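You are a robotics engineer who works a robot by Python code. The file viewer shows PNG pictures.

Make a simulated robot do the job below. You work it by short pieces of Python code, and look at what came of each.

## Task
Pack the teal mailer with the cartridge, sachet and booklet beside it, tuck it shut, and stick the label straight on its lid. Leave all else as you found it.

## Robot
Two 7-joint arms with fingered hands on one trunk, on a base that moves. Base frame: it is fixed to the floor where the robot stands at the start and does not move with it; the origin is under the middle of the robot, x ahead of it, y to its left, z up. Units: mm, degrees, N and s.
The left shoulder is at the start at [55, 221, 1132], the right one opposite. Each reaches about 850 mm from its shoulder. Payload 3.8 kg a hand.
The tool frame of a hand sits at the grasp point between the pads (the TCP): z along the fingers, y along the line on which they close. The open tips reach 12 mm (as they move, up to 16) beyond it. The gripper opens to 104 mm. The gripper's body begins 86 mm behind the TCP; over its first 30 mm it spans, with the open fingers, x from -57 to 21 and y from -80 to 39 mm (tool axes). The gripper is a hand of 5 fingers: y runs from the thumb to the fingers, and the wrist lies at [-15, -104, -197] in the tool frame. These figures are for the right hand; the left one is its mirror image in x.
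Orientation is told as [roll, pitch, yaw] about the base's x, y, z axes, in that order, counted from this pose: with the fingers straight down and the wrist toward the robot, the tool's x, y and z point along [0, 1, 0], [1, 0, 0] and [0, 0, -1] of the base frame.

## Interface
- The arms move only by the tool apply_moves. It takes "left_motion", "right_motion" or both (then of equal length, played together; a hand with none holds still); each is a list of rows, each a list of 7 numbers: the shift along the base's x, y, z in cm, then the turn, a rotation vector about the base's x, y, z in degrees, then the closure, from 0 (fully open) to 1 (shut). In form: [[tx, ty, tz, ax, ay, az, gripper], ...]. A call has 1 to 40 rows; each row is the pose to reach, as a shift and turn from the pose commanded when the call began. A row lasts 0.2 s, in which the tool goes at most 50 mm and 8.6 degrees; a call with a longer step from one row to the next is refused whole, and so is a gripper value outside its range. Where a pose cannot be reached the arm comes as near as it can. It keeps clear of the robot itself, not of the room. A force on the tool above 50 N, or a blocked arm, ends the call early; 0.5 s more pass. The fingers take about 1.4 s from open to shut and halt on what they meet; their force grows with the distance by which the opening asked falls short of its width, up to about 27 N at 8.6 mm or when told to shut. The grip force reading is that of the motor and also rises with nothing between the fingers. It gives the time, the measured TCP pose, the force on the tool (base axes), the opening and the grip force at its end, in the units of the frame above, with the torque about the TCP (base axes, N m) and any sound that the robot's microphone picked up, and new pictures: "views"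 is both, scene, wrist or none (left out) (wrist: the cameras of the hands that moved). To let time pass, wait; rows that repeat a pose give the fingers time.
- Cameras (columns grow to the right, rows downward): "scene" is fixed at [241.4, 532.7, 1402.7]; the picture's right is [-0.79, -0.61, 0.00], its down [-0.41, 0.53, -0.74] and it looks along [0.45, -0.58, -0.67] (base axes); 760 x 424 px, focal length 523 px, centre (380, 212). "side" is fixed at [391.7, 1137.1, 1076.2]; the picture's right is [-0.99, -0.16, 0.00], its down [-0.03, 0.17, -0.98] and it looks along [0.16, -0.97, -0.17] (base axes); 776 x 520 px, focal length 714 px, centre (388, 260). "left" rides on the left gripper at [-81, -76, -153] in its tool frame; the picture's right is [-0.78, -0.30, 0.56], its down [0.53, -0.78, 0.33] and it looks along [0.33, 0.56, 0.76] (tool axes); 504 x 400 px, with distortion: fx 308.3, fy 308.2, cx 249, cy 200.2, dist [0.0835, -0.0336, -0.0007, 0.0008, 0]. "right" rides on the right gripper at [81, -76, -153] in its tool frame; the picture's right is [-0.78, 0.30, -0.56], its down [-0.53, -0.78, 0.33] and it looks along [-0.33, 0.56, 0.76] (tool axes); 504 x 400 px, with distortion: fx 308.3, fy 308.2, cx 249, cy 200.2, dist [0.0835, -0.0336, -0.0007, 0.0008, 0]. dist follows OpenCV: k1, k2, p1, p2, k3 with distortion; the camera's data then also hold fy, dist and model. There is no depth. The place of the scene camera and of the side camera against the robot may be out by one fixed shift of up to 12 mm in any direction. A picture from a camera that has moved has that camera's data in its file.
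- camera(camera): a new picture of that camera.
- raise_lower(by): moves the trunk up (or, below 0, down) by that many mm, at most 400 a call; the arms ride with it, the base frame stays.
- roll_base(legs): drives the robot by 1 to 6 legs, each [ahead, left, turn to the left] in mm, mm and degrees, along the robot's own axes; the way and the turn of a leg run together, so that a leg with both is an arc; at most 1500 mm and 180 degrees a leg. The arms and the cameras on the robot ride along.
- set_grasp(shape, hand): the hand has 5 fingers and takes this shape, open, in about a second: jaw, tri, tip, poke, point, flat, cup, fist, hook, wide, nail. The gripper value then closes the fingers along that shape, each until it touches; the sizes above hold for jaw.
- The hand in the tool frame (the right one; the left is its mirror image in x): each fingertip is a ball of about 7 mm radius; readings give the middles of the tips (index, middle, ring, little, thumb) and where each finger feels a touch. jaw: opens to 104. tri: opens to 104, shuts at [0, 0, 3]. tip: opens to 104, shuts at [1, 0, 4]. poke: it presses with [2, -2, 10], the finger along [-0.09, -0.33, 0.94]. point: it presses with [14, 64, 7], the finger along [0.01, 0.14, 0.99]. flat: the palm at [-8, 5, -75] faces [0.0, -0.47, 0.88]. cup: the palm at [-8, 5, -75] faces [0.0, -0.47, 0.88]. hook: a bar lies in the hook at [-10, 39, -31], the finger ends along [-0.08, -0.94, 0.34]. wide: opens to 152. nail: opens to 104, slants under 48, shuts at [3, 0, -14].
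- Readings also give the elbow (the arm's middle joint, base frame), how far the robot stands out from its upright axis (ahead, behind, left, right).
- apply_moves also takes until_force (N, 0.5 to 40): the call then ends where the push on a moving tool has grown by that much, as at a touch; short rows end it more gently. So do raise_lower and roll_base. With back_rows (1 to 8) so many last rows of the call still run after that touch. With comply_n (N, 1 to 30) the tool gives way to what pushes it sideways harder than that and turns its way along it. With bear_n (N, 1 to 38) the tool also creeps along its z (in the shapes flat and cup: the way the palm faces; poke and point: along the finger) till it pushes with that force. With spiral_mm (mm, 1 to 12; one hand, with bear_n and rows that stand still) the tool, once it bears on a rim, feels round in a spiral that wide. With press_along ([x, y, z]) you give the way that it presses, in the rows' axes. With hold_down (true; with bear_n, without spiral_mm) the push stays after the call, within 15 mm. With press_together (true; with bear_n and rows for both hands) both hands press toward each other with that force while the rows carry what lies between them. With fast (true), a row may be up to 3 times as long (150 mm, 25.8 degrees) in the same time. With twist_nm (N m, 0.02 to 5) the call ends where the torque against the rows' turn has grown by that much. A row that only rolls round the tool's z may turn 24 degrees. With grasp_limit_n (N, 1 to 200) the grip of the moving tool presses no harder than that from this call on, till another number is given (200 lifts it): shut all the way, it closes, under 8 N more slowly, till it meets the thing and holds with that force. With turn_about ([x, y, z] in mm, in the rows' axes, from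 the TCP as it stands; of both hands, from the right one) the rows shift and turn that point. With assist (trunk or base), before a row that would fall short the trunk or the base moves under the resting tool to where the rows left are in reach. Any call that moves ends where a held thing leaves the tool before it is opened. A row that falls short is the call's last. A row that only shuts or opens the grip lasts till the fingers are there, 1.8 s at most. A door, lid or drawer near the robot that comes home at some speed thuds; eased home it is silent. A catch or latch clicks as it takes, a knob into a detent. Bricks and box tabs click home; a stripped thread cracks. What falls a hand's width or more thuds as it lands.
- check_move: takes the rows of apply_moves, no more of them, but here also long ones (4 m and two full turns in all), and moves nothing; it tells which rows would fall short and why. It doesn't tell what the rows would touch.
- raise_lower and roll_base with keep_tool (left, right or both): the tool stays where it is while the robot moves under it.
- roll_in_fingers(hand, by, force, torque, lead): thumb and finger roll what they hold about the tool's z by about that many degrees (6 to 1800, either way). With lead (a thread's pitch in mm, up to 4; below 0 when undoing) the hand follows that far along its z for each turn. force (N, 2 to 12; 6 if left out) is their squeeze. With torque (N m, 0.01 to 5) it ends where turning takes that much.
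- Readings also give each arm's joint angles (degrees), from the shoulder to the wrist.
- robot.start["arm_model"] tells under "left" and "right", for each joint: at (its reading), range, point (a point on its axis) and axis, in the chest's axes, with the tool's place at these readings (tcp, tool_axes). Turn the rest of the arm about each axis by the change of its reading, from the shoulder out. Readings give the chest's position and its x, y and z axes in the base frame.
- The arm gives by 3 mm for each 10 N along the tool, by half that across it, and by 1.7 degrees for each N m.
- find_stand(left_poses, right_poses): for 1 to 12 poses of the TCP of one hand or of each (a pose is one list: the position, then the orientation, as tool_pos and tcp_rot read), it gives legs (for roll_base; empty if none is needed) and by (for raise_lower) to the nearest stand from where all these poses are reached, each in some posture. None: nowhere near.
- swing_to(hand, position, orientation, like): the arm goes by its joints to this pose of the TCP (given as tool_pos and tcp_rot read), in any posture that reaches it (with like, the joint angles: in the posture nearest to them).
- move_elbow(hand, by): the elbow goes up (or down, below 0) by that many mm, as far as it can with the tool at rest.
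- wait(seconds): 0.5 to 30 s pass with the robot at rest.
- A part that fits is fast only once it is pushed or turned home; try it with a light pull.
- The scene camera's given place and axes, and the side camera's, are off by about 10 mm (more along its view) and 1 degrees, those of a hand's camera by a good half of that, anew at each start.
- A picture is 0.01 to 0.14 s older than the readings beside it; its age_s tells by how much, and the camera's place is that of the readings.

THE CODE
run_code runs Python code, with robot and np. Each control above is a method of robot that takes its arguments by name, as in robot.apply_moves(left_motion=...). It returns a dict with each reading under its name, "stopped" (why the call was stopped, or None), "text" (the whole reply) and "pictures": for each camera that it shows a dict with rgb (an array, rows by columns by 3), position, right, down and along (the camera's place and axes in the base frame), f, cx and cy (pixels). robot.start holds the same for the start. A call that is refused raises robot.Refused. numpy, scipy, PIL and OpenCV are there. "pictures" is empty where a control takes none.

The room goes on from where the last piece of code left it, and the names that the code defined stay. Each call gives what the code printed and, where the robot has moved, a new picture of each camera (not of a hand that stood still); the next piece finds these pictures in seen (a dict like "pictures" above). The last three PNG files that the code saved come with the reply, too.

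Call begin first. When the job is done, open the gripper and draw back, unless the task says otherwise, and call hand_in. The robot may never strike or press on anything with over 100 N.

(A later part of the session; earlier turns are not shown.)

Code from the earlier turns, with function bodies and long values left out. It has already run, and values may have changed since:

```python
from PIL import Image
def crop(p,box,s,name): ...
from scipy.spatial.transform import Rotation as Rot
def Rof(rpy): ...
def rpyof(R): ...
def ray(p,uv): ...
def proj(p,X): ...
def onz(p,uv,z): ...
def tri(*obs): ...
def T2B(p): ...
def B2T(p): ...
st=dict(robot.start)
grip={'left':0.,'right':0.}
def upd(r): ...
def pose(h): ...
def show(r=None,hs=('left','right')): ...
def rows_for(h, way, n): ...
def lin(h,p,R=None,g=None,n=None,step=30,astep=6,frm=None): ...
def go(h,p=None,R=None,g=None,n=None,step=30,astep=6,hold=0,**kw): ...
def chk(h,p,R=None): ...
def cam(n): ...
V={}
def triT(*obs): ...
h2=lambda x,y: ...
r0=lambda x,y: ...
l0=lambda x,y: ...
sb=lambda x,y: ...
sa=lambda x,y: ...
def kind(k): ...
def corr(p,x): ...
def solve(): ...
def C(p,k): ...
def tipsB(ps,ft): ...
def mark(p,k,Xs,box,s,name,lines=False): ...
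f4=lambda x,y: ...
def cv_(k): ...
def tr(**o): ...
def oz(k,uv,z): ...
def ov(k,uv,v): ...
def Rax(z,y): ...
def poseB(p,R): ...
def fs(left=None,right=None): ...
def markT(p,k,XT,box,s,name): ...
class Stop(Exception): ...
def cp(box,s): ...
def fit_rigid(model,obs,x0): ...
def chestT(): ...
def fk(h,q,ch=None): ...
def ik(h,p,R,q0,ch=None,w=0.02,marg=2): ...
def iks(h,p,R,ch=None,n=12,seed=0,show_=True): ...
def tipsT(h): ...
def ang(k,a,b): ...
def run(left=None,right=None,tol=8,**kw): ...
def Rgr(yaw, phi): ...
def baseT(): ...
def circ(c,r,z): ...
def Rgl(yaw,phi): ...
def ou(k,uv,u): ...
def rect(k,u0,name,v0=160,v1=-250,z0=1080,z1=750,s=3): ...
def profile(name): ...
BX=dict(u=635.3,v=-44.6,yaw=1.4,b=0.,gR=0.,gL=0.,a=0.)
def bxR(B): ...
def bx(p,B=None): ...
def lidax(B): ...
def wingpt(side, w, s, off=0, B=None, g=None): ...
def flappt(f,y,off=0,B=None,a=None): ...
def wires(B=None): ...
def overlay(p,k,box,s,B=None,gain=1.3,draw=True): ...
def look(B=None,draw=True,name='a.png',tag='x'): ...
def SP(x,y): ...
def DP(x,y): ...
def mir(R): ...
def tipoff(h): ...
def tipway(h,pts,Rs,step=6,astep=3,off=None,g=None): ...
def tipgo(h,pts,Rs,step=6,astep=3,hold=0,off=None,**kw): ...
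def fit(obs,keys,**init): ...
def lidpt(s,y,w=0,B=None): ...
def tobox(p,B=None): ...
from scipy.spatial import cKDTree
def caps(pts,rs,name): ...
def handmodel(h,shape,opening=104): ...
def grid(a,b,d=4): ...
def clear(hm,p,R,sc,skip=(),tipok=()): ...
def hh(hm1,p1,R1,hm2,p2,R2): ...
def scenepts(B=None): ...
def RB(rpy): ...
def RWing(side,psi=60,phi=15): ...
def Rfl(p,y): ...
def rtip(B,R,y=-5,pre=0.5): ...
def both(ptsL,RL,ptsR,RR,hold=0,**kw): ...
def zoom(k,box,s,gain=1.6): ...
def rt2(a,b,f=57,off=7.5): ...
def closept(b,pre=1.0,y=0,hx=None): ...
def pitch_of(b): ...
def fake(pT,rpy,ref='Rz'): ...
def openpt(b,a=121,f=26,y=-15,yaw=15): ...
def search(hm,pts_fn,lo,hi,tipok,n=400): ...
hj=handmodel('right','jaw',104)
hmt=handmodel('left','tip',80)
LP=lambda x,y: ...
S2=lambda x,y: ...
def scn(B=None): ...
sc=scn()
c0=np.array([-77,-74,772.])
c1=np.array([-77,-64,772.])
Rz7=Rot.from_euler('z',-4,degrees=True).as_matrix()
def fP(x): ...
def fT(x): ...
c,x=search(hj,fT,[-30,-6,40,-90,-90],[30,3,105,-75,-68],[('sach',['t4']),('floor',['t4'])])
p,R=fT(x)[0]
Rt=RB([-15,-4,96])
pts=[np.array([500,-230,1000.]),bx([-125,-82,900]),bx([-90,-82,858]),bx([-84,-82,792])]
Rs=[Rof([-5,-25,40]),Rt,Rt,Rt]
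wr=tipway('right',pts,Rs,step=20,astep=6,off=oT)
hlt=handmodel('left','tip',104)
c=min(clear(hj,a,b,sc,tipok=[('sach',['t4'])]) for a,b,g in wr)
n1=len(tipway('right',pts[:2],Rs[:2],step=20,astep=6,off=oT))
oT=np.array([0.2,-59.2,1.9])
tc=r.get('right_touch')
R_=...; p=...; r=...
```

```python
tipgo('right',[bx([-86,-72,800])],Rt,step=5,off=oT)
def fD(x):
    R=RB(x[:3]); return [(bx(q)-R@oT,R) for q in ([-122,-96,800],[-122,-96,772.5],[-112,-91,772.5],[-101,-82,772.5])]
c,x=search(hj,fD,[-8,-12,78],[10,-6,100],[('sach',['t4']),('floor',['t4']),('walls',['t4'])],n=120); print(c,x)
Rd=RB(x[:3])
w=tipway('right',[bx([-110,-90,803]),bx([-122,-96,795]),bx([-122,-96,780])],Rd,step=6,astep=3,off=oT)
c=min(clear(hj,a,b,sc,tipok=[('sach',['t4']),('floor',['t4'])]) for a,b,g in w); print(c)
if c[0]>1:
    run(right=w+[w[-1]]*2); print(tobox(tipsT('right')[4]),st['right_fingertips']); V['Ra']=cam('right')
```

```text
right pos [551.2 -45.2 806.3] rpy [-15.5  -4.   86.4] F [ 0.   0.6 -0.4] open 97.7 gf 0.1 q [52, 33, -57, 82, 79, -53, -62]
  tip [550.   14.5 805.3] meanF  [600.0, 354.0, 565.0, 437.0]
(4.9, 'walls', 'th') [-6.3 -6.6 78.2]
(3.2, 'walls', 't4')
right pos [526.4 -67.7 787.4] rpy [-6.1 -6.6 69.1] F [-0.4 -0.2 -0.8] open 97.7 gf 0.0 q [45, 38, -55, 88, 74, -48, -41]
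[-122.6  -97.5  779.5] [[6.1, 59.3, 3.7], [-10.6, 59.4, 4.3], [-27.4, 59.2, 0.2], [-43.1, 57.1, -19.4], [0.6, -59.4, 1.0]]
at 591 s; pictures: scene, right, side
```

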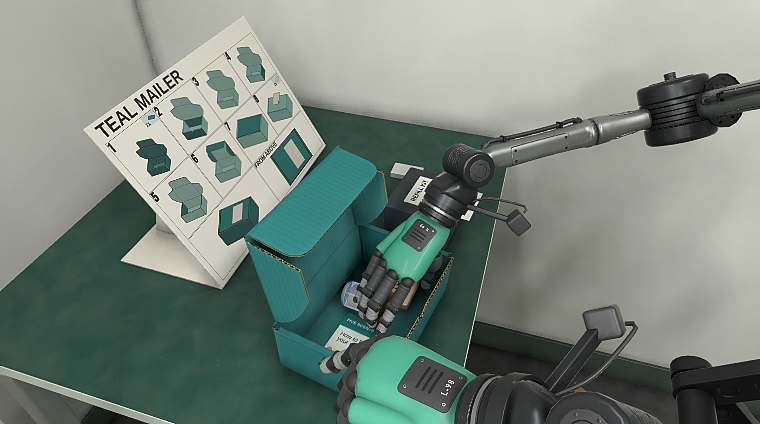

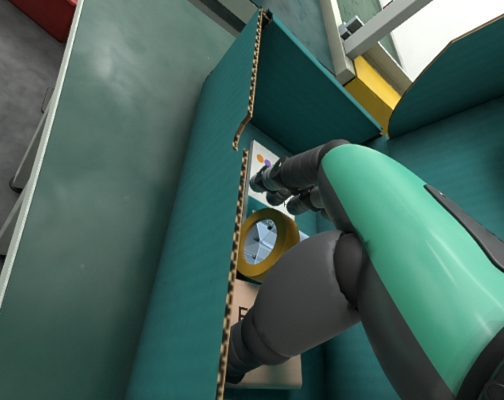

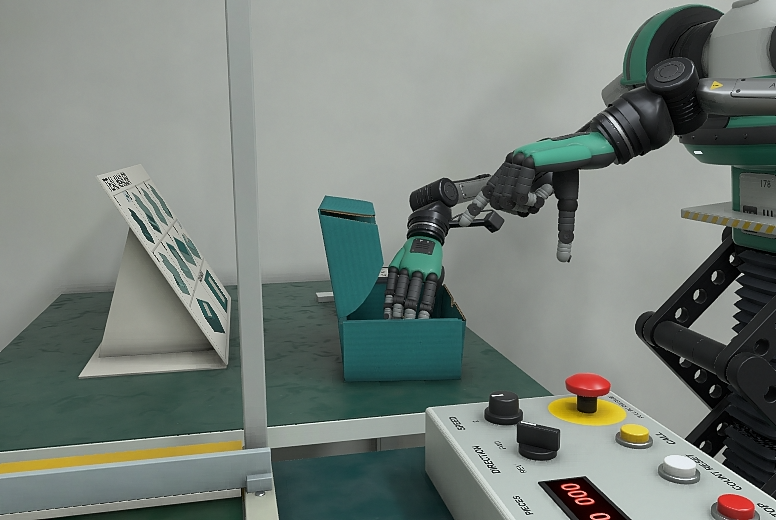

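```python
oT=np.array([0.6,-59.4,1.2])
r=tipgo('right',[bx([-122,-96.5,772.5])],Rd,step=2.5,off=oT,hold=3); print(tobox(tipsT('right')[4]))
if np.linalg.norm(r['right_mean force'])<2.5:
    r=tipgo('right',[bx([-117.5,-96.5,772.5]),bx([-101,-82.5,772.5])],Rd,step=1.6,off=oT,hold=3); print(tobox(tipsT('right')[4]))
    V['Rb']=cam('right')
    tipgo('right',[bx([-107,-84,775]),bx([-108,-84,800])],Rd,step=4,off=oT)
    tipgo('right',[bx([-112,-84,870]),bx([-150,-95,910])],Rd,step=15,off=oT,hold=2)
    V['Ra']=cam('right'); V['Sa']=cam('scene'); V['La']=cam('left')
    look()
```

```text
right pos [526.4 -65.1 780.6] rpy [-6.2 -6.6 68.6] F [-0.7  0.2  0.7] open 97.7 gf 0.1 q [45, 37, -56, 87, 74, -47, -41]
  tip [542.8  -7.7 783.1] meanF [-0.15, 0.01, 0.33] [595.0, 354.0, 565.0, 458.0]
[-123.5  -94.7  772.7]
right pos [550.4 -56.5 781.9] rpy [-6.2 -6.6 69.1] F [-0.3 -0.2  0. ] open 97.6 gf 0.1 q [48, 33, -56, 80, 75, -48, -45]
  tip [566.3   1.  784.4] meanF [0.22, 0.11, -0.07] [618.0, 354.0, 564.0, 439.0]
[-100.8  -82.5  774. ]
right pos [544.9 -56.9 807. ] rpy [-6.2 -6.6 68.7] F [ 0.3 -0.   0.9] open 97.6 gf 0.1 q [48, 35, -55, 86, 74, -50, -40]
  tip [561.2   0.5 809.5] meanF  [612.0, 354.0, 565.0, 450.0]
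right pos [498.2 -62.4 918.3] rpy [-6.4 -6.7 69.1] F [ 0.5  0.2 -0.5] open 97.6 gf 0.0 q [53, 46, -51, 107, 74, -59, -24]
  tip [514.1  -4.9 920.9] meanF [-0.41, -0.18, 0.41] [566.0, 354.0, 565.0, 492.0]
at 604 s; pictures: scene, right, side, a.png
```

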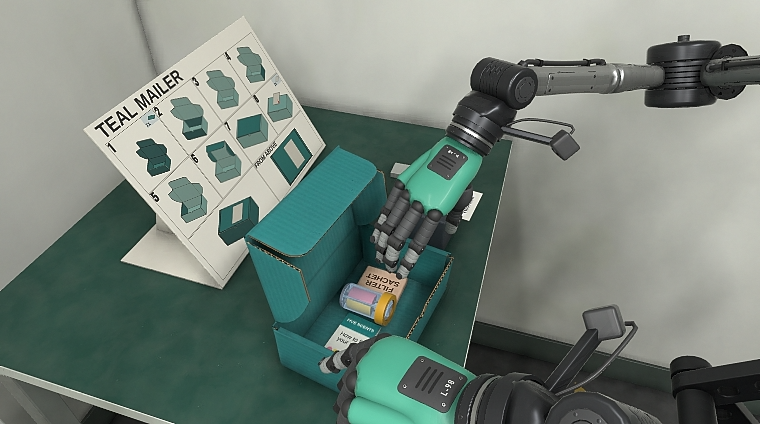

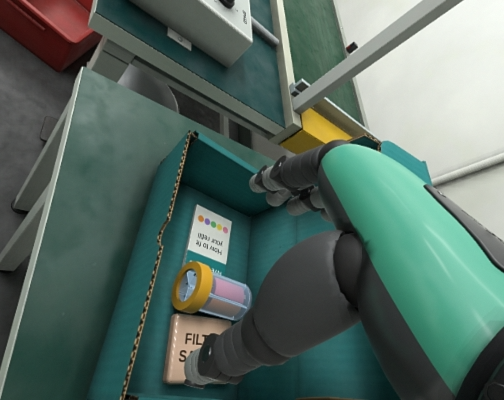

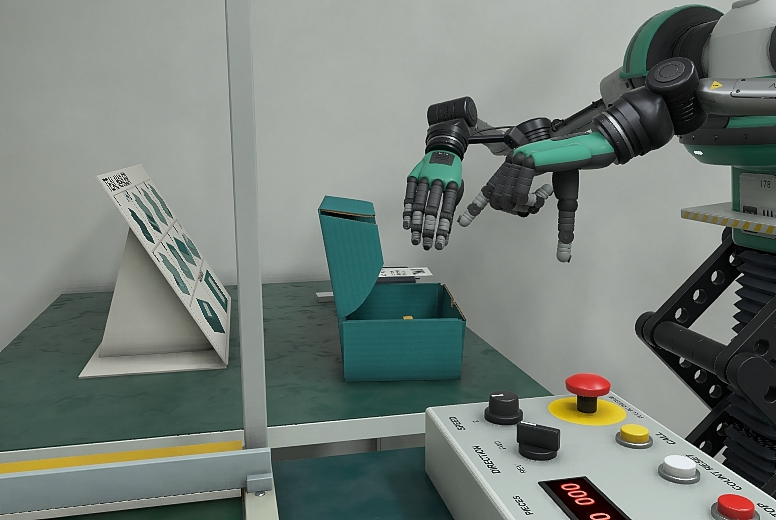

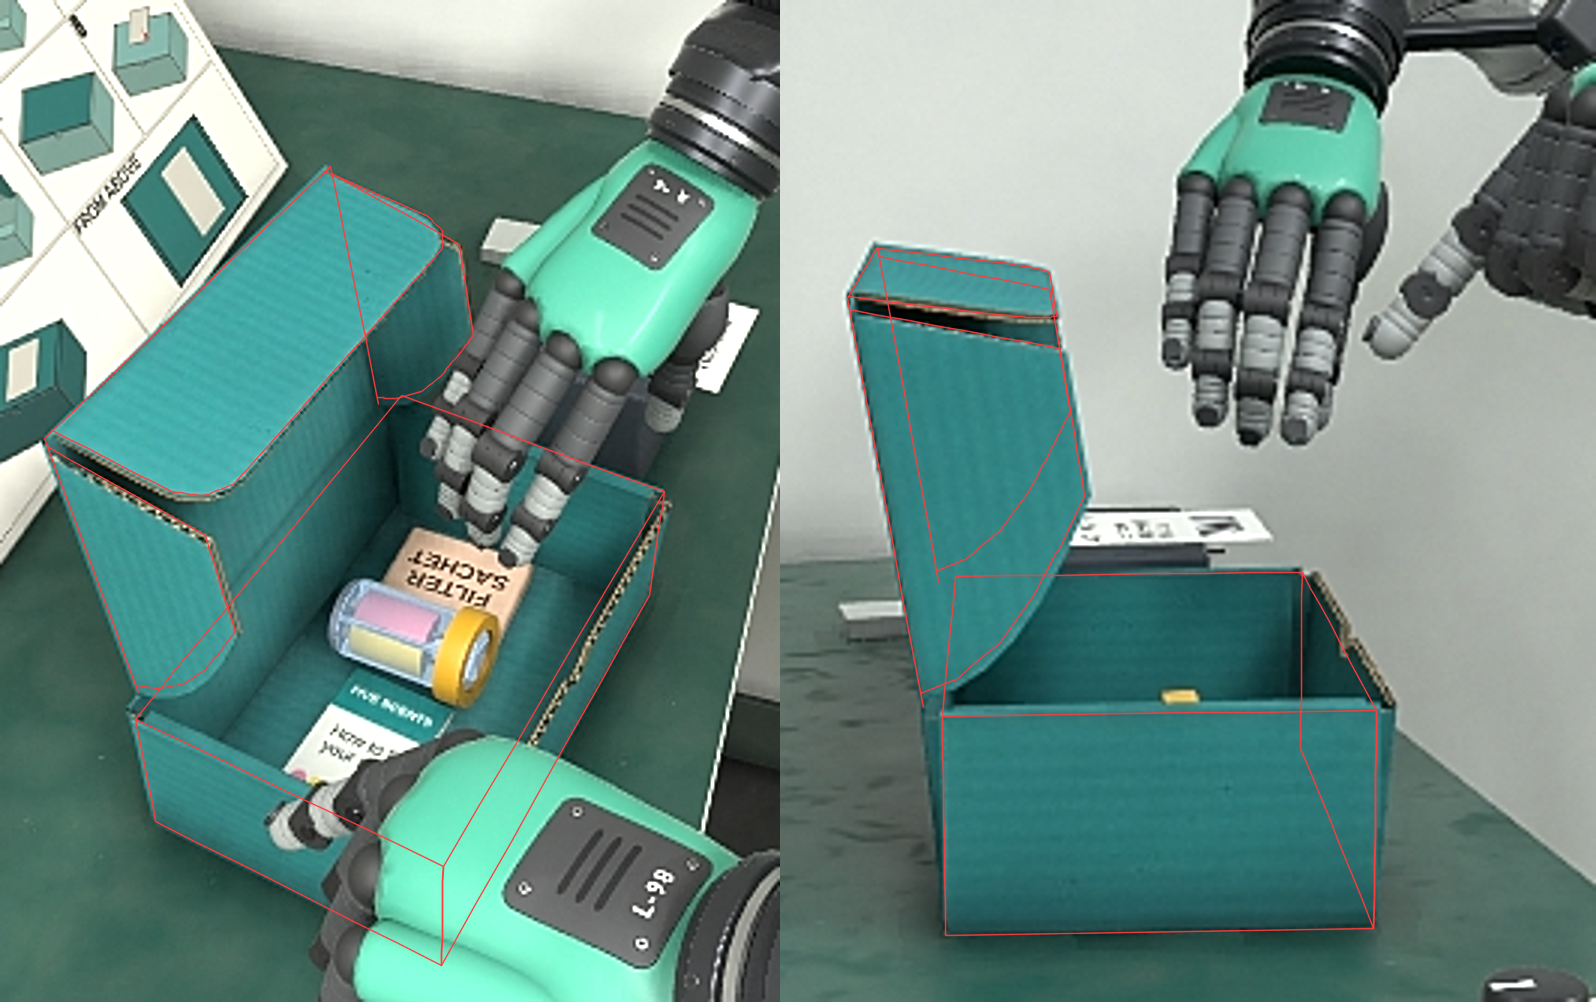

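```python
print('BR',tobox(oz('Sa',SP(414,526),771.7)),'FR S',tobox(oz('Sa',SP(535,566),771.5)))
print('FR',tobox(oz('Ra',(163,384),771.5)),'FL',tobox(oz('Ra',(172,313),772)))
print('booklet left',tobox(oz('Ra',(197,205),770)),tobox(oz('Ra',(232,218),770)))
a=overlay(V['Ra'],'right',np.array([110,170,290,400]),4,BX,1.3); Image.fromarray(a).save('a.png')
```

```text
BR [-21.8 -92.6 771.7] FR S [-92.2 -97.9 771.5]
FR [ -93.  -102.1  771.5] FL [-99.1 -45.1 772. ]
booklet left [-95.   80.8 770. ] [-40.7  86.6 770. ]
at 604 s; pictures: a.png
```

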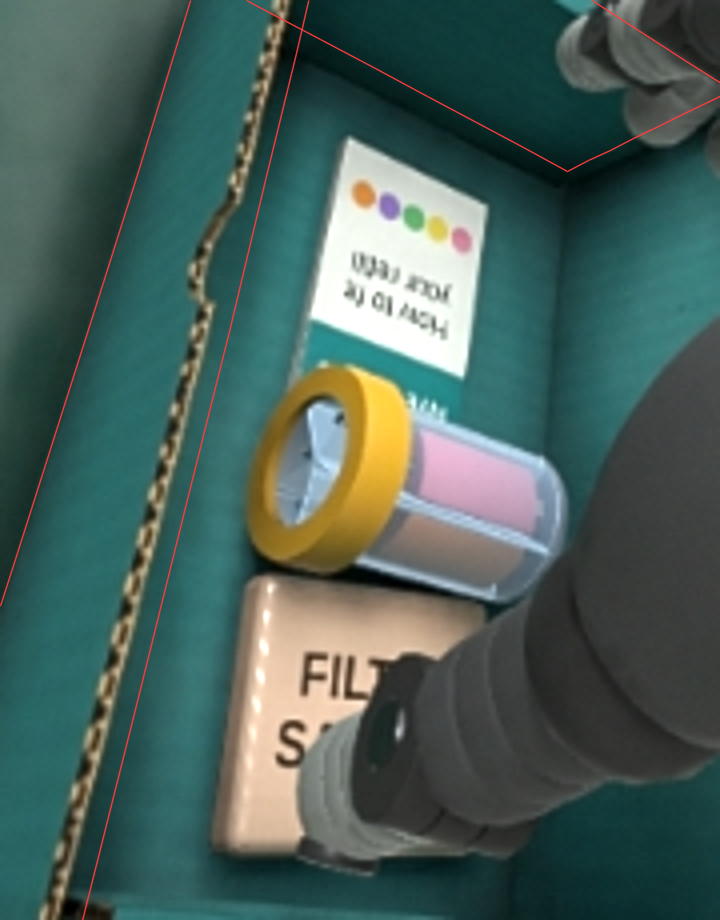

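```python
def scn(B=None):
    B=B or BX; O=scenepts(B)
    O['cart']=cKDTree(bx([[x,-18+(23 if x<-84 else 19.5)*np.cos(t),785+(23 if x<-84 else 19.5)*np.sin(t)] for x in grid(-99,-28) for t in grid(0,6.28,.17)],B))
    O['book']=cKDTree(bx([[x,y,770] for x in grid(-97,-35) for y in grid(2,84)],B))
    O['floor']=cKDTree(bx([[x,y,762.5] for x in grid(-148,0,4) for y in grid(-107,107,4)],B))
    return O
sc=scn()
def fW(x):
    R=RB(x[:3]); return [(bx(q)-R@oT,R) for q in ([-64,-99.5,830],[-64,-99.5,800],[-64,-99.5,772.5],[-64,-93,772.5])]
c,x=search(hj,fW,[-25,-10,85],[0,-3,115],[('floor',['t4']),('walls',['t4'])],n=200); print(c,x)
Rw=RB(x[:3])
for p,R in fW(x): print([clear(hj,p,R,{k:sc[k]},tipok=[('floor',['t4']),('walls',['t4'])]) for k in ('walls','wingR','cart','book','floor')])
w=tipway('right',[bx([-115,-90,880]),bx([-70,-90,840]),bx([-64,-97,800]),bx([-64,-99,787])],Rw,step=12,astep=4,off=oT)
c=min(clear(hj,a,b,sc,tipok=[('walls',['t4']),('floor',['t4'])]) for a,b,g in w); print(c,robot.check_move(right_motion=rows_for('right',w,len(w)))['text'][:60])
```

```text
(2.2, 'walls', 'th') [-23.3  -6.2  85. ]
[(5.5, 'walls', 'th'), (16.0, 'wingR', 'palm'), (36.8, 'cart', 't0'), (59.9, 'book', 't0'), (67.4, 'floor', 't0')]
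[(2.2, 'walls', 'th'), (11.3, 'wingR', 'palm'), (15.5, 'cart', 't0'), (29.9, 'book', 't0'), (37.4, 'floor', 't0')]
[(2.3, 'walls', 'th'), (15.8, 'wingR', 'palm'), (5.9, 'cart', 't2'), (2.5, 'book', 't0'), (10.0, 'floor', 't0')]
[(8.7, 'walls', 'th'), (16.7, 'wingR', 'palm'), (12.1, 'cart', 't2'), (2.6, 'book', 't0'), (10.0, 'floor', 't0')]
(2.7, 'walls', 'th') every row is in reach
right fingertips at the last pose, as
at 606 s; pictures: scene, side
```

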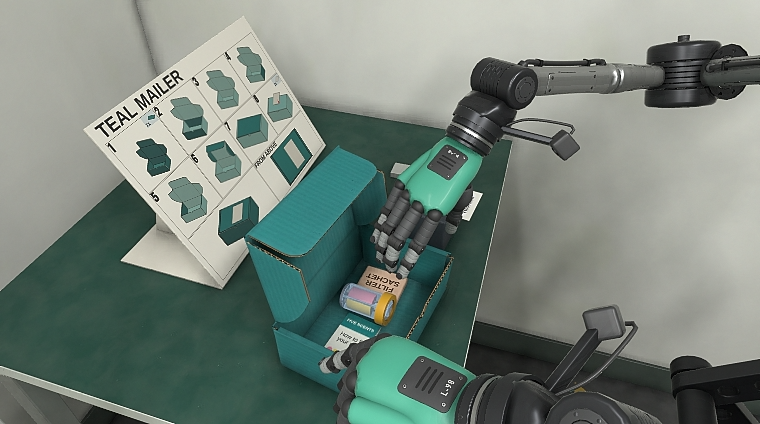

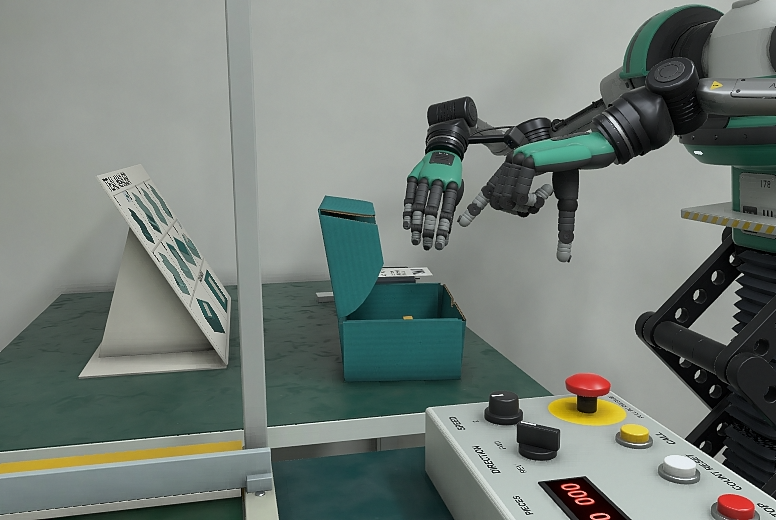

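```python
Rw=RB([-20,-7,88])
tipgo('right',[bx([-115,-90,880]),bx([-70,-90,840]),bx([-64,-97,803]),bx([-64,-100.3,790])],Rw,step=12,astep=4,off=oT,hold=2); print(tobox(tipsT('right')[4]))
okk=True
for z in (783,779,776,773):
    r=tipgo('right',[bx([-64,-100.3,z])],Rw,step=1.5,off=oT,hold=3); print(tobox(tipsT('right')[4]))
    if np.linalg.norm(r['right_mean force'])>3.5: okk=False; break
V['Rb']=cam('right')
```

```text
right pos [573.2 -76.3 798.5] rpy [-19.9  -6.9  78.7] F [-0.1 -0.2 -0.8] open 97.6 gf 0.1 q [48, 36, -55, 83, 76, -44, -59]
  tip [580.5 -17.  800.1] meanF [0.16, 0.12, -0.44] [627.0, 354.0, 565.0, 453.0]
[-65.  -99.5 790.2]
right pos [573.6 -77.9 790.6] rpy [-19.9  -6.9  78.7] F [0.  0.1 0.9] open 97.6 gf 0.0 q [47, 36, -55, 82, 76, -43, -60]
right_touch [None, None, None, None, [1.7, -60.6, 6.6]]
  tip [580.9 -18.7 792.2] meanF [-0.04, 0.08, 0.1] [628.0, 354.0, 565.0, 451.0]
[ -64.3 -101.1  782.3]
right pos [575.7 -77.8 789.1] rpy [-20.5  -7.   78.5] F [-1.3  0.2  3.3] open 94.1 gf 0.1 q [47, 35, -55, 81, 76, -43, -61]
right_touch [None, None, None, None, [1.9, -54.1, 7.9]]
  tip [583.2 -18.6 790.8] meanF [-0.43, 0.67, 2.75] [629.0, 354.0, 565.0, 450.0]
[-61.9 -97.1 780.5]
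right pos [573.2 -77.3 787.5] rpy [-19.8  -6.5  78.9] F [ 0.6 -0.9  6.3] open 94.1 gf 0.2 q [47, 35, -55, 81, 76, -43, -61]
right_touch [None, None, None, None, [1.6, -54.0, 5.4]]
  tip [580.3 -18.  788.7] meanF [0.43, -0.53, 6.76] [628.0, 354.0, 565.0, 448.0]
[-62.7 -99.2 780.7]
at 616 s; pictures: scene, right, side
```

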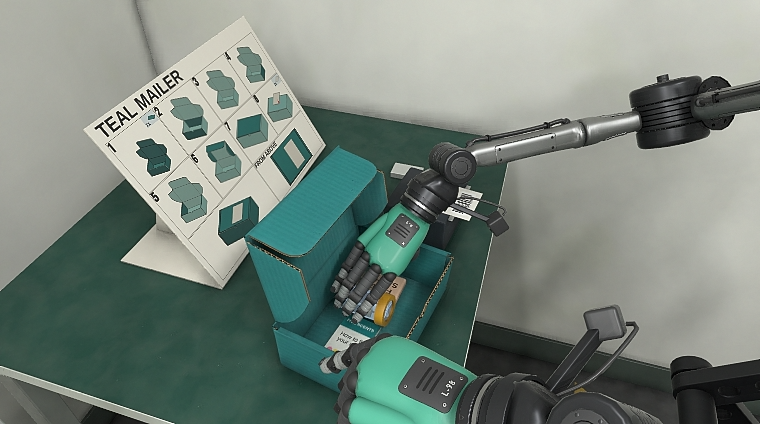

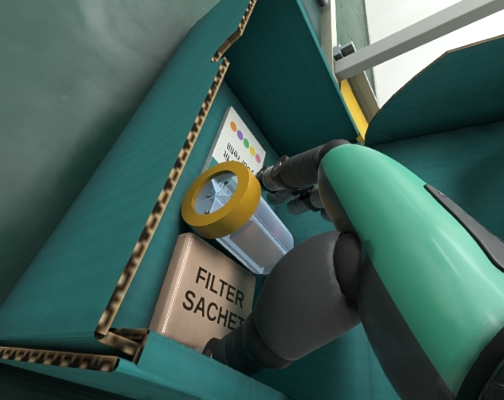

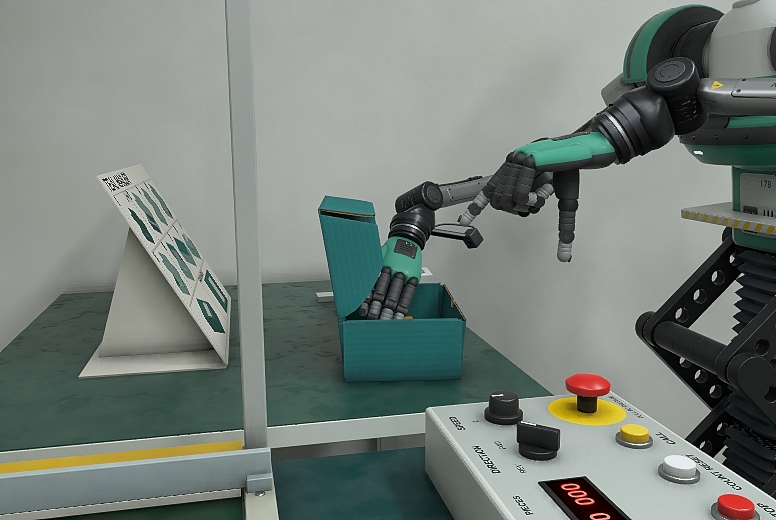

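```python
p,R_=pose('right'); ey=bxR(BX)[:,1]
r=run(right=[(p,R_,0)]*8,bear_n=2,press_along=[0,0,-1]); print(tobox(tipsT('right')[4]),B2T(r['right_wrist_force']))
p,R_=pose('right')
r=run(right=[(p+ey*1.0*i,R_,0) for i in range(1,10)]+[(p+ey*9,R_,0)]*3,bear_n=2,press_along=[0,0,-1])
print(tobox(tipsT('right')[4]),r.get('right_touch'),B2T(r['right_mean force']))
V['Rb']=cam('right')
p,R_=pose('right')
go('right',p+[0,0,18],R_,step=4)
tipgo('right',[bx([-70,-88,840]),bx([-115,-88,885]),bx([-160,-130,915])],Rw,step=15,off=oT,hold=2)
V['Ra']=cam('right'); V['Sa']=cam('scene')
look()
```

```text
right pos [572.8 -76.1 779.8] rpy [-19.8  -7.2  79. ] F [-0.3 -0.4  1.3] open 97.2 gf 0.0 q [47, 34, -55, 80, 78, -42, -63]
right_touch [[7.8, 47.8, -11.9], None, None, None, [2.9, -55.6, 2.0]]
[-64.8 -98.9 771.3] [-0.3 -0.4  1.3]
right pos [574.  -67.8 779.3] rpy [-19.7  -7.   78.9] F [ 0.5 -0.4 -0.8] open 99.6 gf 0.0 q [47, 33, -55, 79, 76, -42, -62]
right_touch [None, None, None, None, [3.0, -52.9, -4.7]]
[-64.8 -96.1 772.3] [None, None, None, None, [3.0, -52.9, -4.7]] [-0.  -0.4  0.7]
right pos [576.  -68.4 798.8] rpy [-19.8  -7.1  78.9] F [ 0.3  0.2 -0.5] open 97.6 gf 0.1 q [48, 34, -55, 82, 76, -44, -59]
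right pos [473.9 -89.9 922.9] rpy [-19.8  -7.1  78.9] F [0.1 0.8 0.7] open 97.6 gf 0.1 q [45, 56, -48, 118, 72, -52, -36]
  tip [480.4 -31.1 924.8] meanF [-0.73, -0.03, 0.16] [546.0, 354.0, 565.0, 527.0]
at 627 s; pictures: scene, right, side, a.png
```

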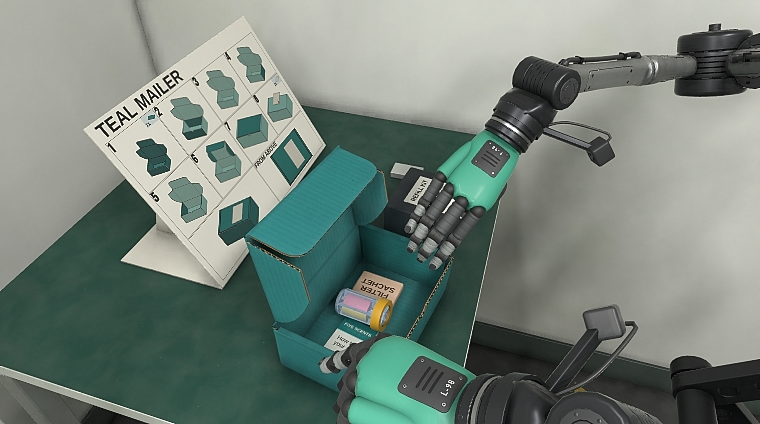

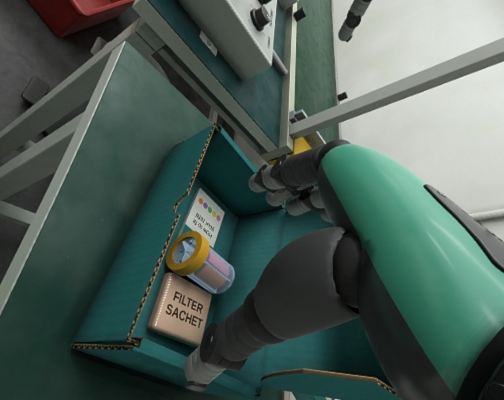

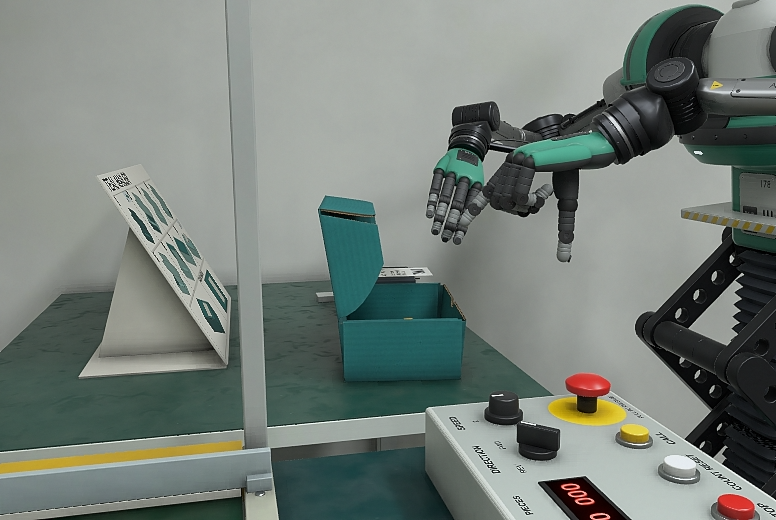

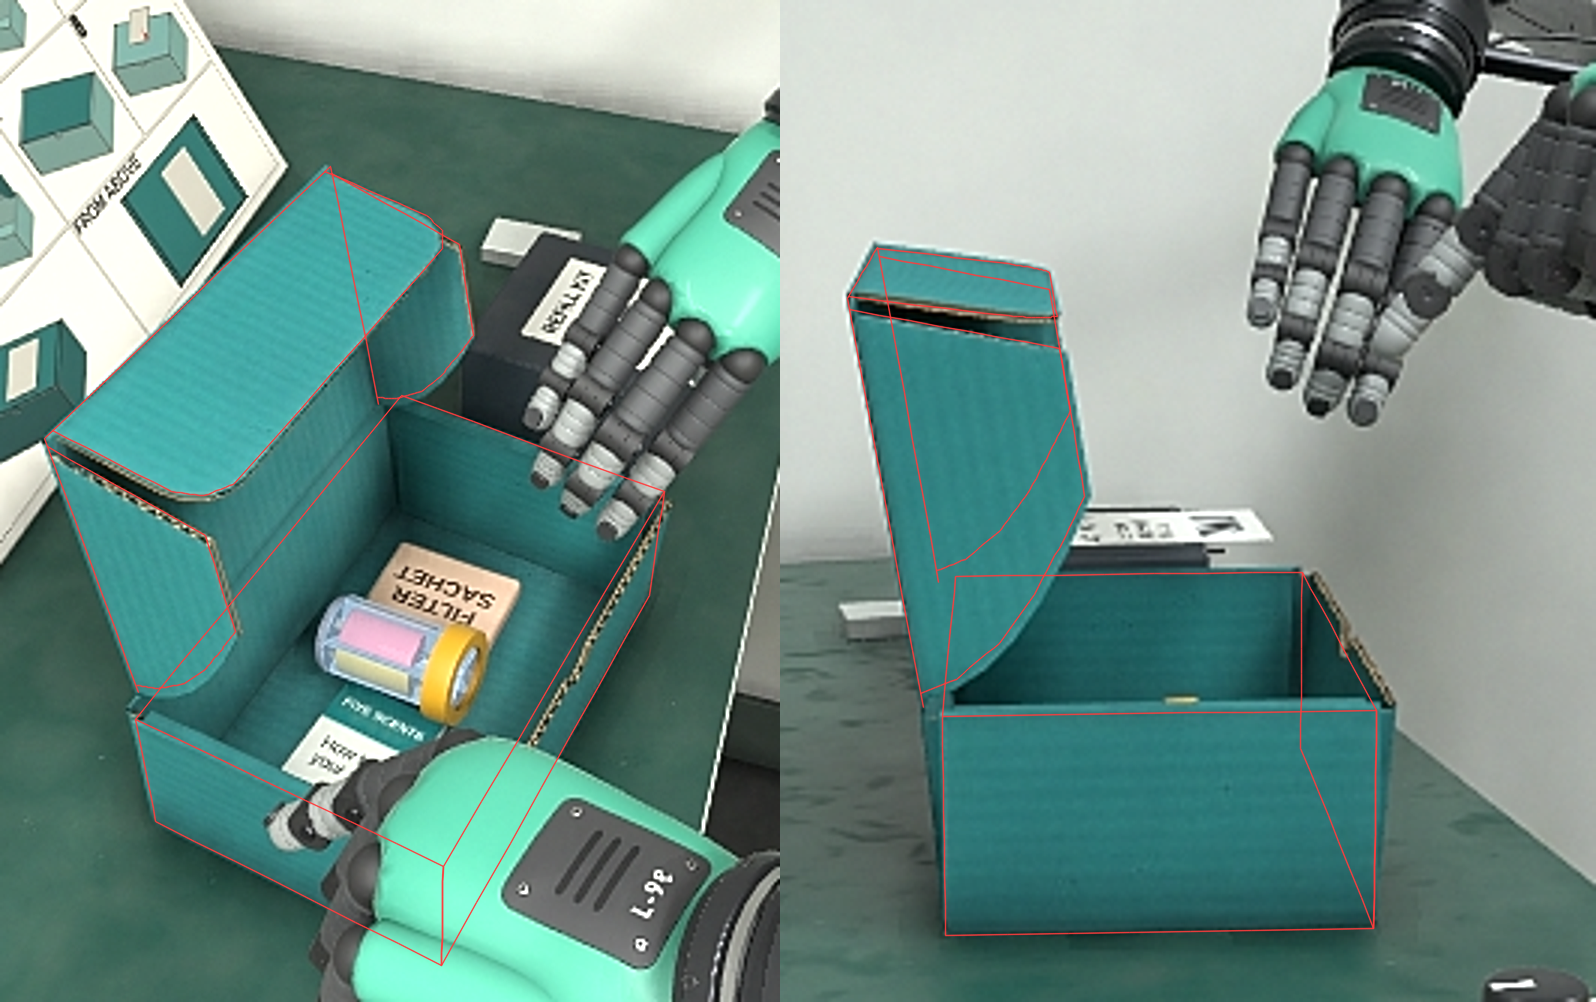

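```python
V['La']=cam('left')
a=zoom('Ra',(130,160,270,360),4,1.3); b=zoom('La',(364,90,504,290),4,1.3)
Image.fromarray(np.hstack([a,b])).save('a.png')
print('BR',tobox(oz('Sa',SP(400,542),771.7)),'FR S',tobox(oz('Sa',SP(522,582),771.5)))
```

```text
BR [-20.9 -78.8 771.7] FR S [-90.9 -84.6 771.5]
at 629 s; pictures: a.png
```

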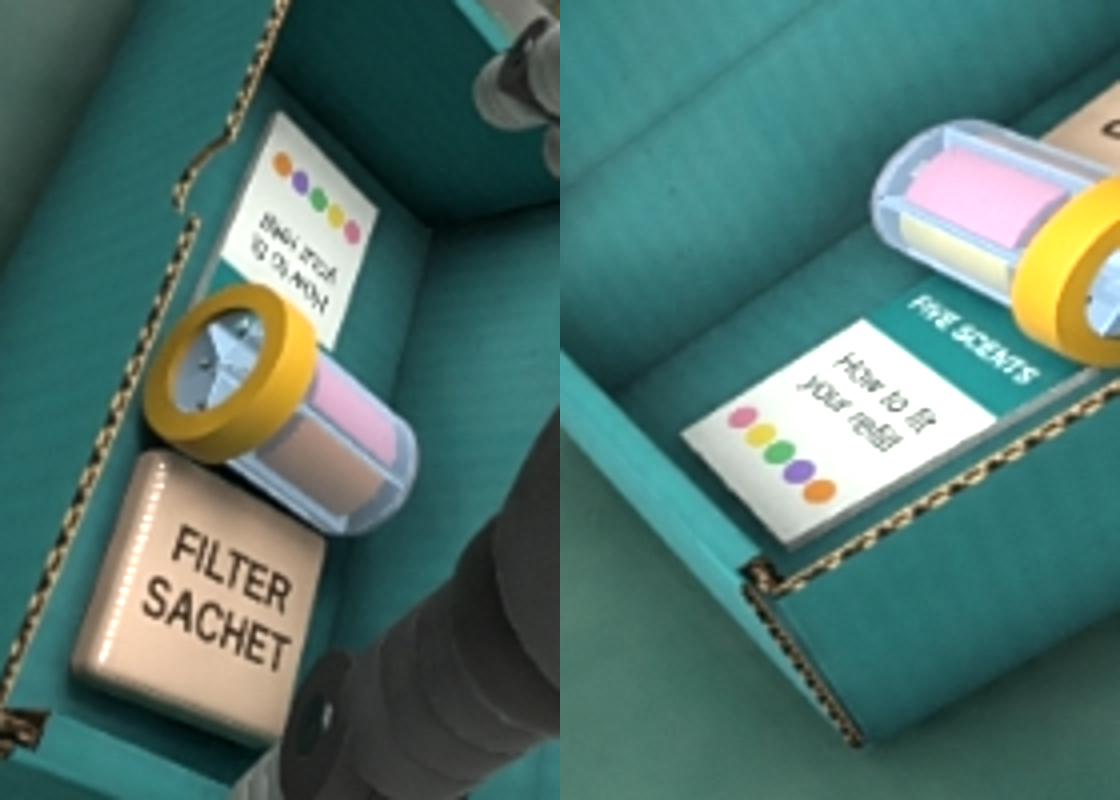

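```python
RP=lambda x,y:(130+(x+.5)/4-.5,160+(y+.5)/4-.5); LP=lambda x,y:(364+(x-560+.5)/4-.5,90+(y+.5)/4-.5)
for n,a,b in (('FL',RP(281,111),LP(786,541)),('BL',RP(379,210),LP(682,434))):
    x,e=tr(Ra=a,La=b); print(n,tobox(x),e)
print('wall foot',tobox(oz('Ra',RP(272,78),763)),tobox(oz('Ra',RP(430,226),763)))
```

```text
FL [-93.6  93.3 767.2] [0.5, 0.5]
BL [-38.7  92.1 766.6] [1.1, 1.1]
wall foot [-98.2 105.5 763. ] [ -6.  108.4 763. ]
at 629 s; pictures: none, as the robot has not moved
```

```python
sc=scenepts(BX); z3=np.zeros(3)
Rg=RB([0,-82,4]); g0=flappt(55,-10,0)-Rg@np.array([0,0,3.5])
pre=g0-Rg[:,2]*85+[0,0,8]
w=tipway('right',[np.array([490,-100,1000.]),pre],[Rof([-5,-35,35]),Rg],step=20,astep=6,off=z3)
c=min(clear(hj,a,b,sc) for a,b,g in w); c2=min(hh(hlt,*pose('left'),hj,a,b) for a,b,g in w); print(c,c2,len(w),pre,robot.check_move(right_motion=rows_for('right',w,len(w)))['text'][:60])
if c[0]>10 and c2[0]>15:
    run(right=w[:len(w)//2]); print(st['stands out']); run(right=w[len(w)//2:]); print(st['stands out'])
    upd(robot.set_grasp(shape='tri',hand='right')); grip['right']=0
    go('right',pre,Rg,g=0.66,hold=4); grip['right']=0.66
    print(st['right_fingertips'],st['right_opening'])
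```

```text
(55.8, 'flap', 't2') (122.9, 'cam', 'cam') 19 [529.  -44.1 995. ] every row is in reach
right fingertips at the last pose, as 
right pos [ 489.2 -101.7  997.8] rpy [ -5.  -34.9  34.7] F [-0.1 -0.2  0.2] open 97.6 gf 0.1 q [20, 56, -25, 134, 29, -40, 27]
[558.0, 354.0, 564.0, 535.0]
right pos [527.9 -43.  996.6] rpy [ -0.1 -82.1  -5.3] F [0.3 0.2 0.5] open 97.6 gf 0.0 q [8, 12, -40, 106, -110, -48, 105]
[552.0, 354.0, 564.0, 355.0]
right pos [529.1 -43.7 995.7] rpy [ -0.8 -82.   -4.5] F [0.9 0.9 0.2] open 35.4 gf 0.1 q [8, 12, -40, 106, -110, -48, 105]
[[8.7, 22.7, 3.8], [-9.0, 24.6, 4.5], [-25.7, -6.6, -56.1], [-36.0, -8.2, -62.0], [-0.1, -23.3, 2.0]] 35.4
at 639 s; pictures: scene, right, side
```

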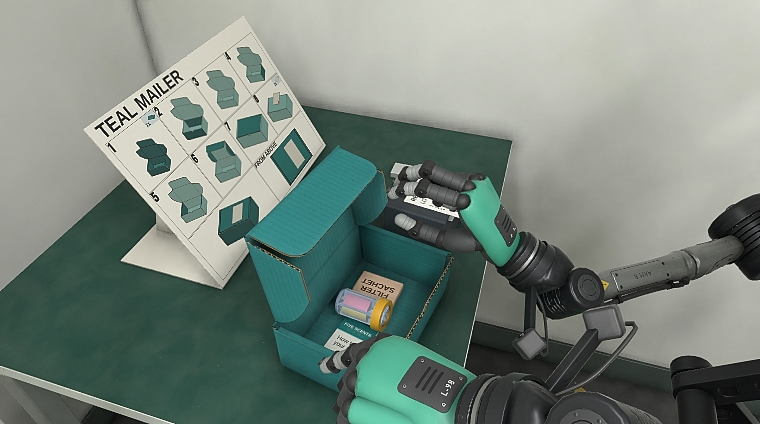

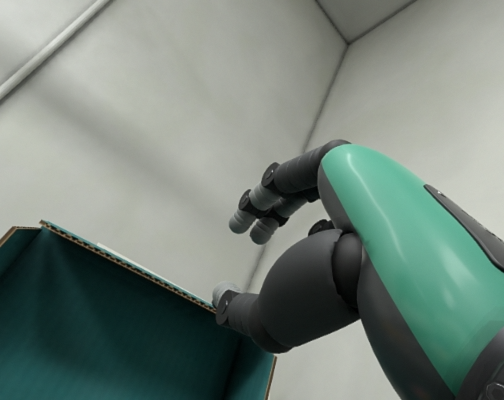

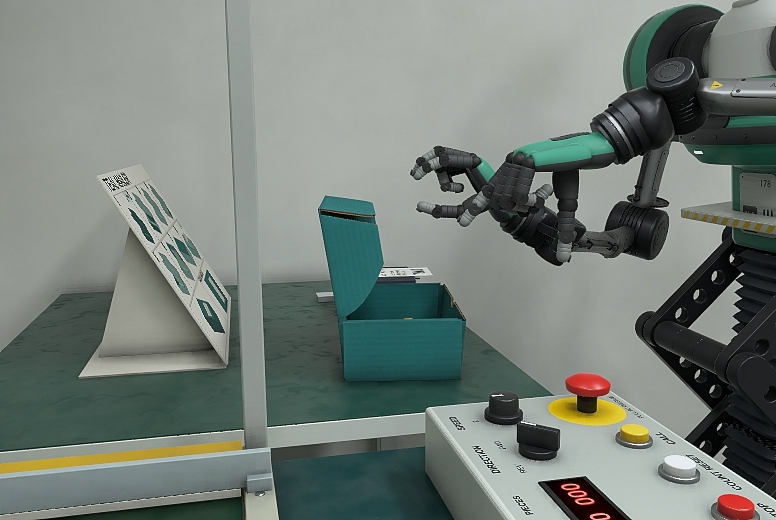

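```python
Rg=RB([0,-82,0]); og=np.array([0,0,3.5]); g0=flappt(56,-10,0)-Rg@og
ex=bxR(BX)[:,0]
go('right',g0-ex*45,Rg,step=15); go('right',g0,Rg,step=8,hold=2)
r=go('right',g0,Rg,g=1.0,hold=5,grasp_limit_n=18); grip['right']=1.0
print(r.get('right_touch'),r['right_fingertips'],B2T(r['right_wrist_force']))
look()
```

```text
right pos [569.4 -43.  975. ] rpy [  2.9 -82.1 -11.8] F [0.6 0.1 0.4] open 35.0 gf 0.1 q [17, 12, -44, 94, -106, -56, 107]
right pos [610.  -53.4 974.3] rpy [ -2.5 -81.9  -7. ] F [ 0.9 -0.  -0.1] open 35.0 gf 0.0 q [24, 10, -43, 86, -105, -55, 109]
right pos [612.5 -51.4 973.1] rpy [  2.1 -82.2 -11.7] F [0.1 0.9 0.1] open 3.8 gf 0.0 q [24, 10, -43, 85, -105, -55, 110]
right_touch [None, [-9.9, 1.9, 6.2], None, None, None]
[None, [-9.9, 1.9, 6.2], None, None, None] [[7.9, 10.2, 3.6], [-9.4, 7.7, 3.5], [-25.3, -6.9, -55.7], [-36.0, -8.2, -62.0], [-0.5, -10.5, 3.0]] [0.1 0.9 0.1]
at 644 s; pictures: scene, right, side, a.png
```

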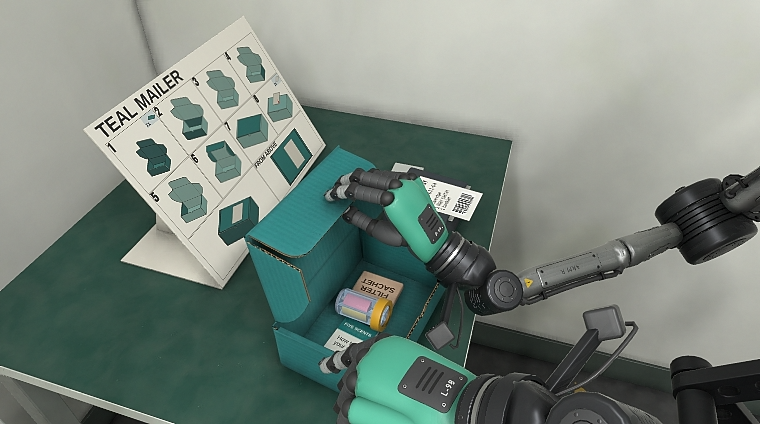

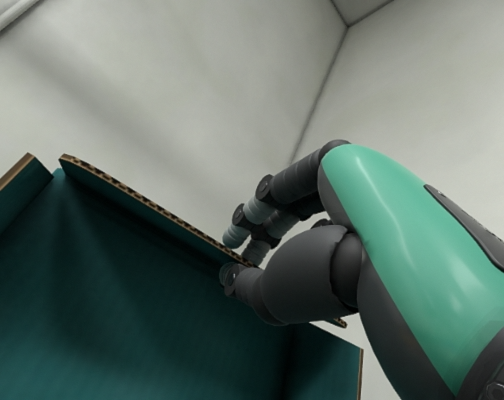

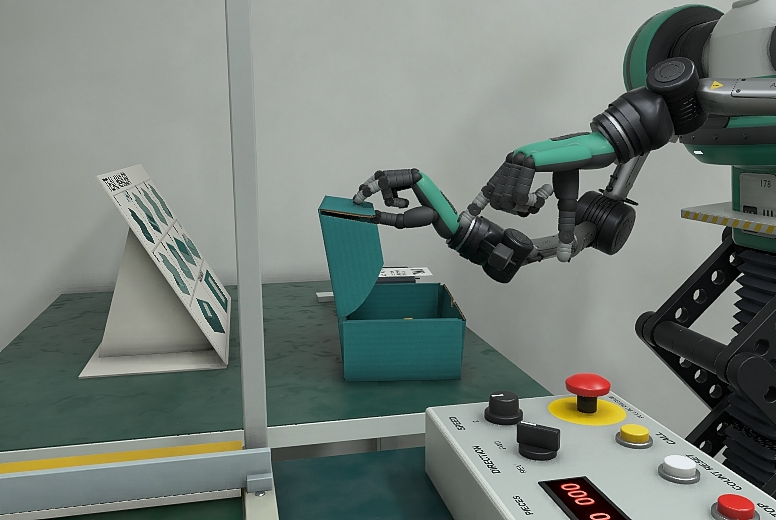

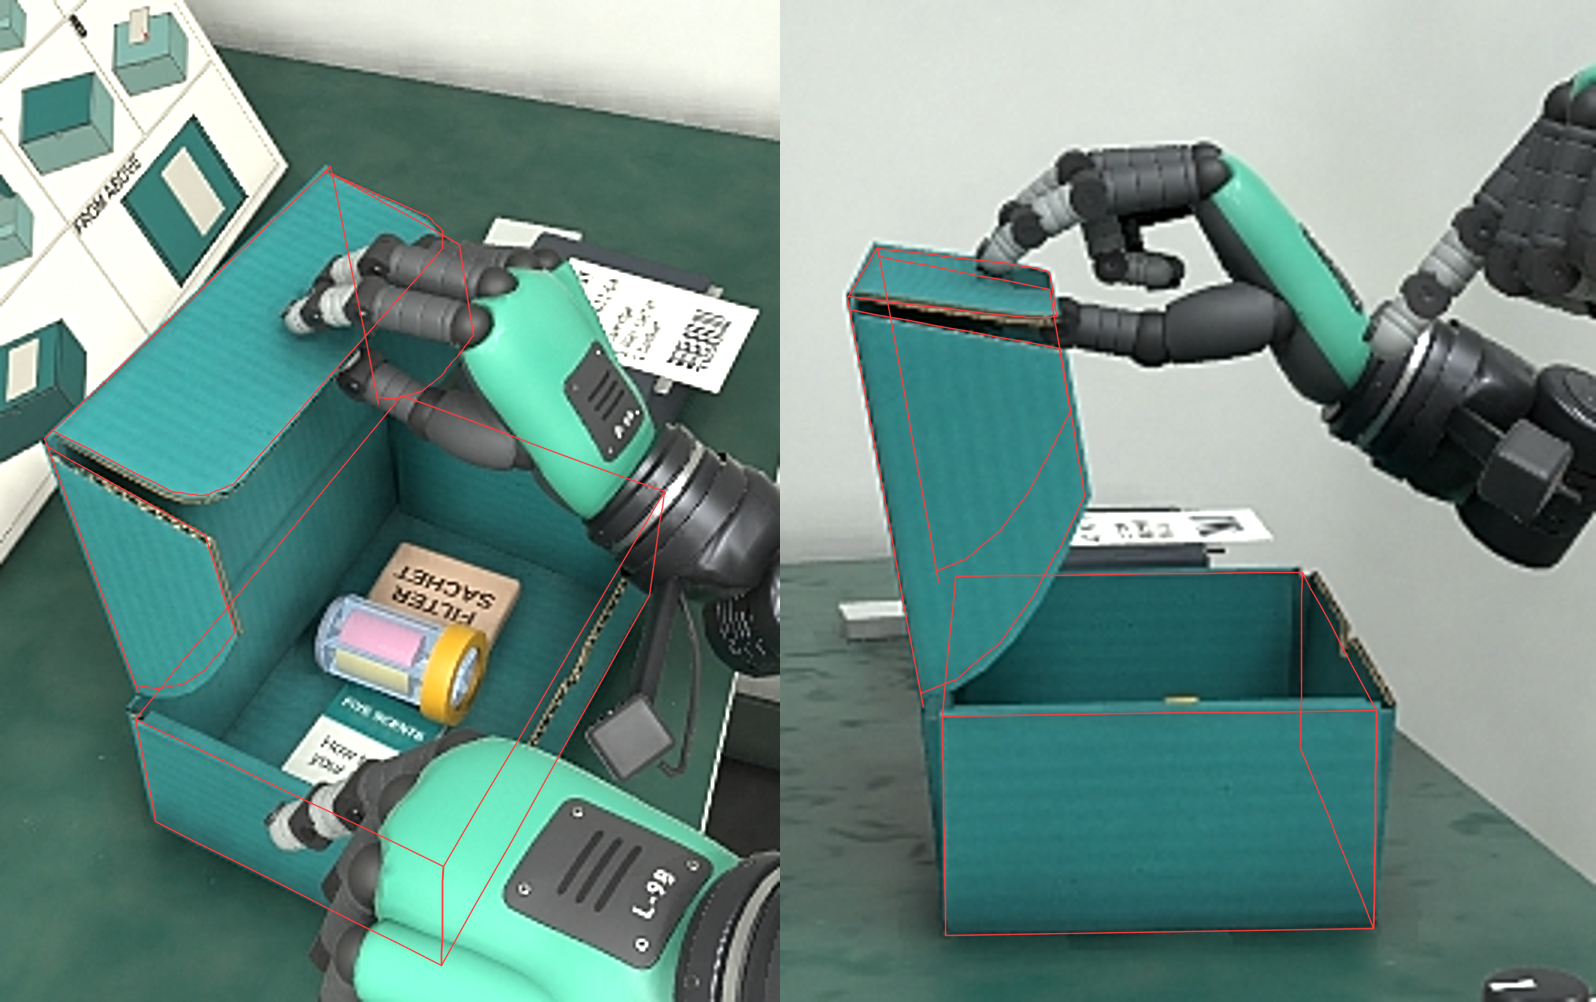

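```python
p,R_=pose('right')
r=run(right=[(p,R_,1.0)]*6,grasp_limit_n=18)
print(r.get('right_touch'),r['right_fingertips'],B2T(r['right_mean force']))
```

```text
right pos [612.9 -50.8 976.6] rpy [  2.3 -82.2 -11.9] F [ 0.8 -0.4  2.1] open 1.5 gf 18.0 q [24, 10, -43, 85, -106, -55, 110]
right_touch [[8.8, 2.3, 5.2], [-10.9, 2.2, 4.9], None, None, [-0.2, -3.4, 0.8]]
[[8.8, 2.3, 5.2], [-10.9, 2.2, 4.9], None, None, [-0.2, -3.4, 0.8]] [[9.0, 6.6, 4.3], [-10.2, 6.3, 3.4], [-24.6, -6.0, -64.1], [-37.1, -6.9, -68.9], [0.1, -7.5, 2.0]] [-0.2  0.2  1.1]
at 646 s; pictures: scene, side
```

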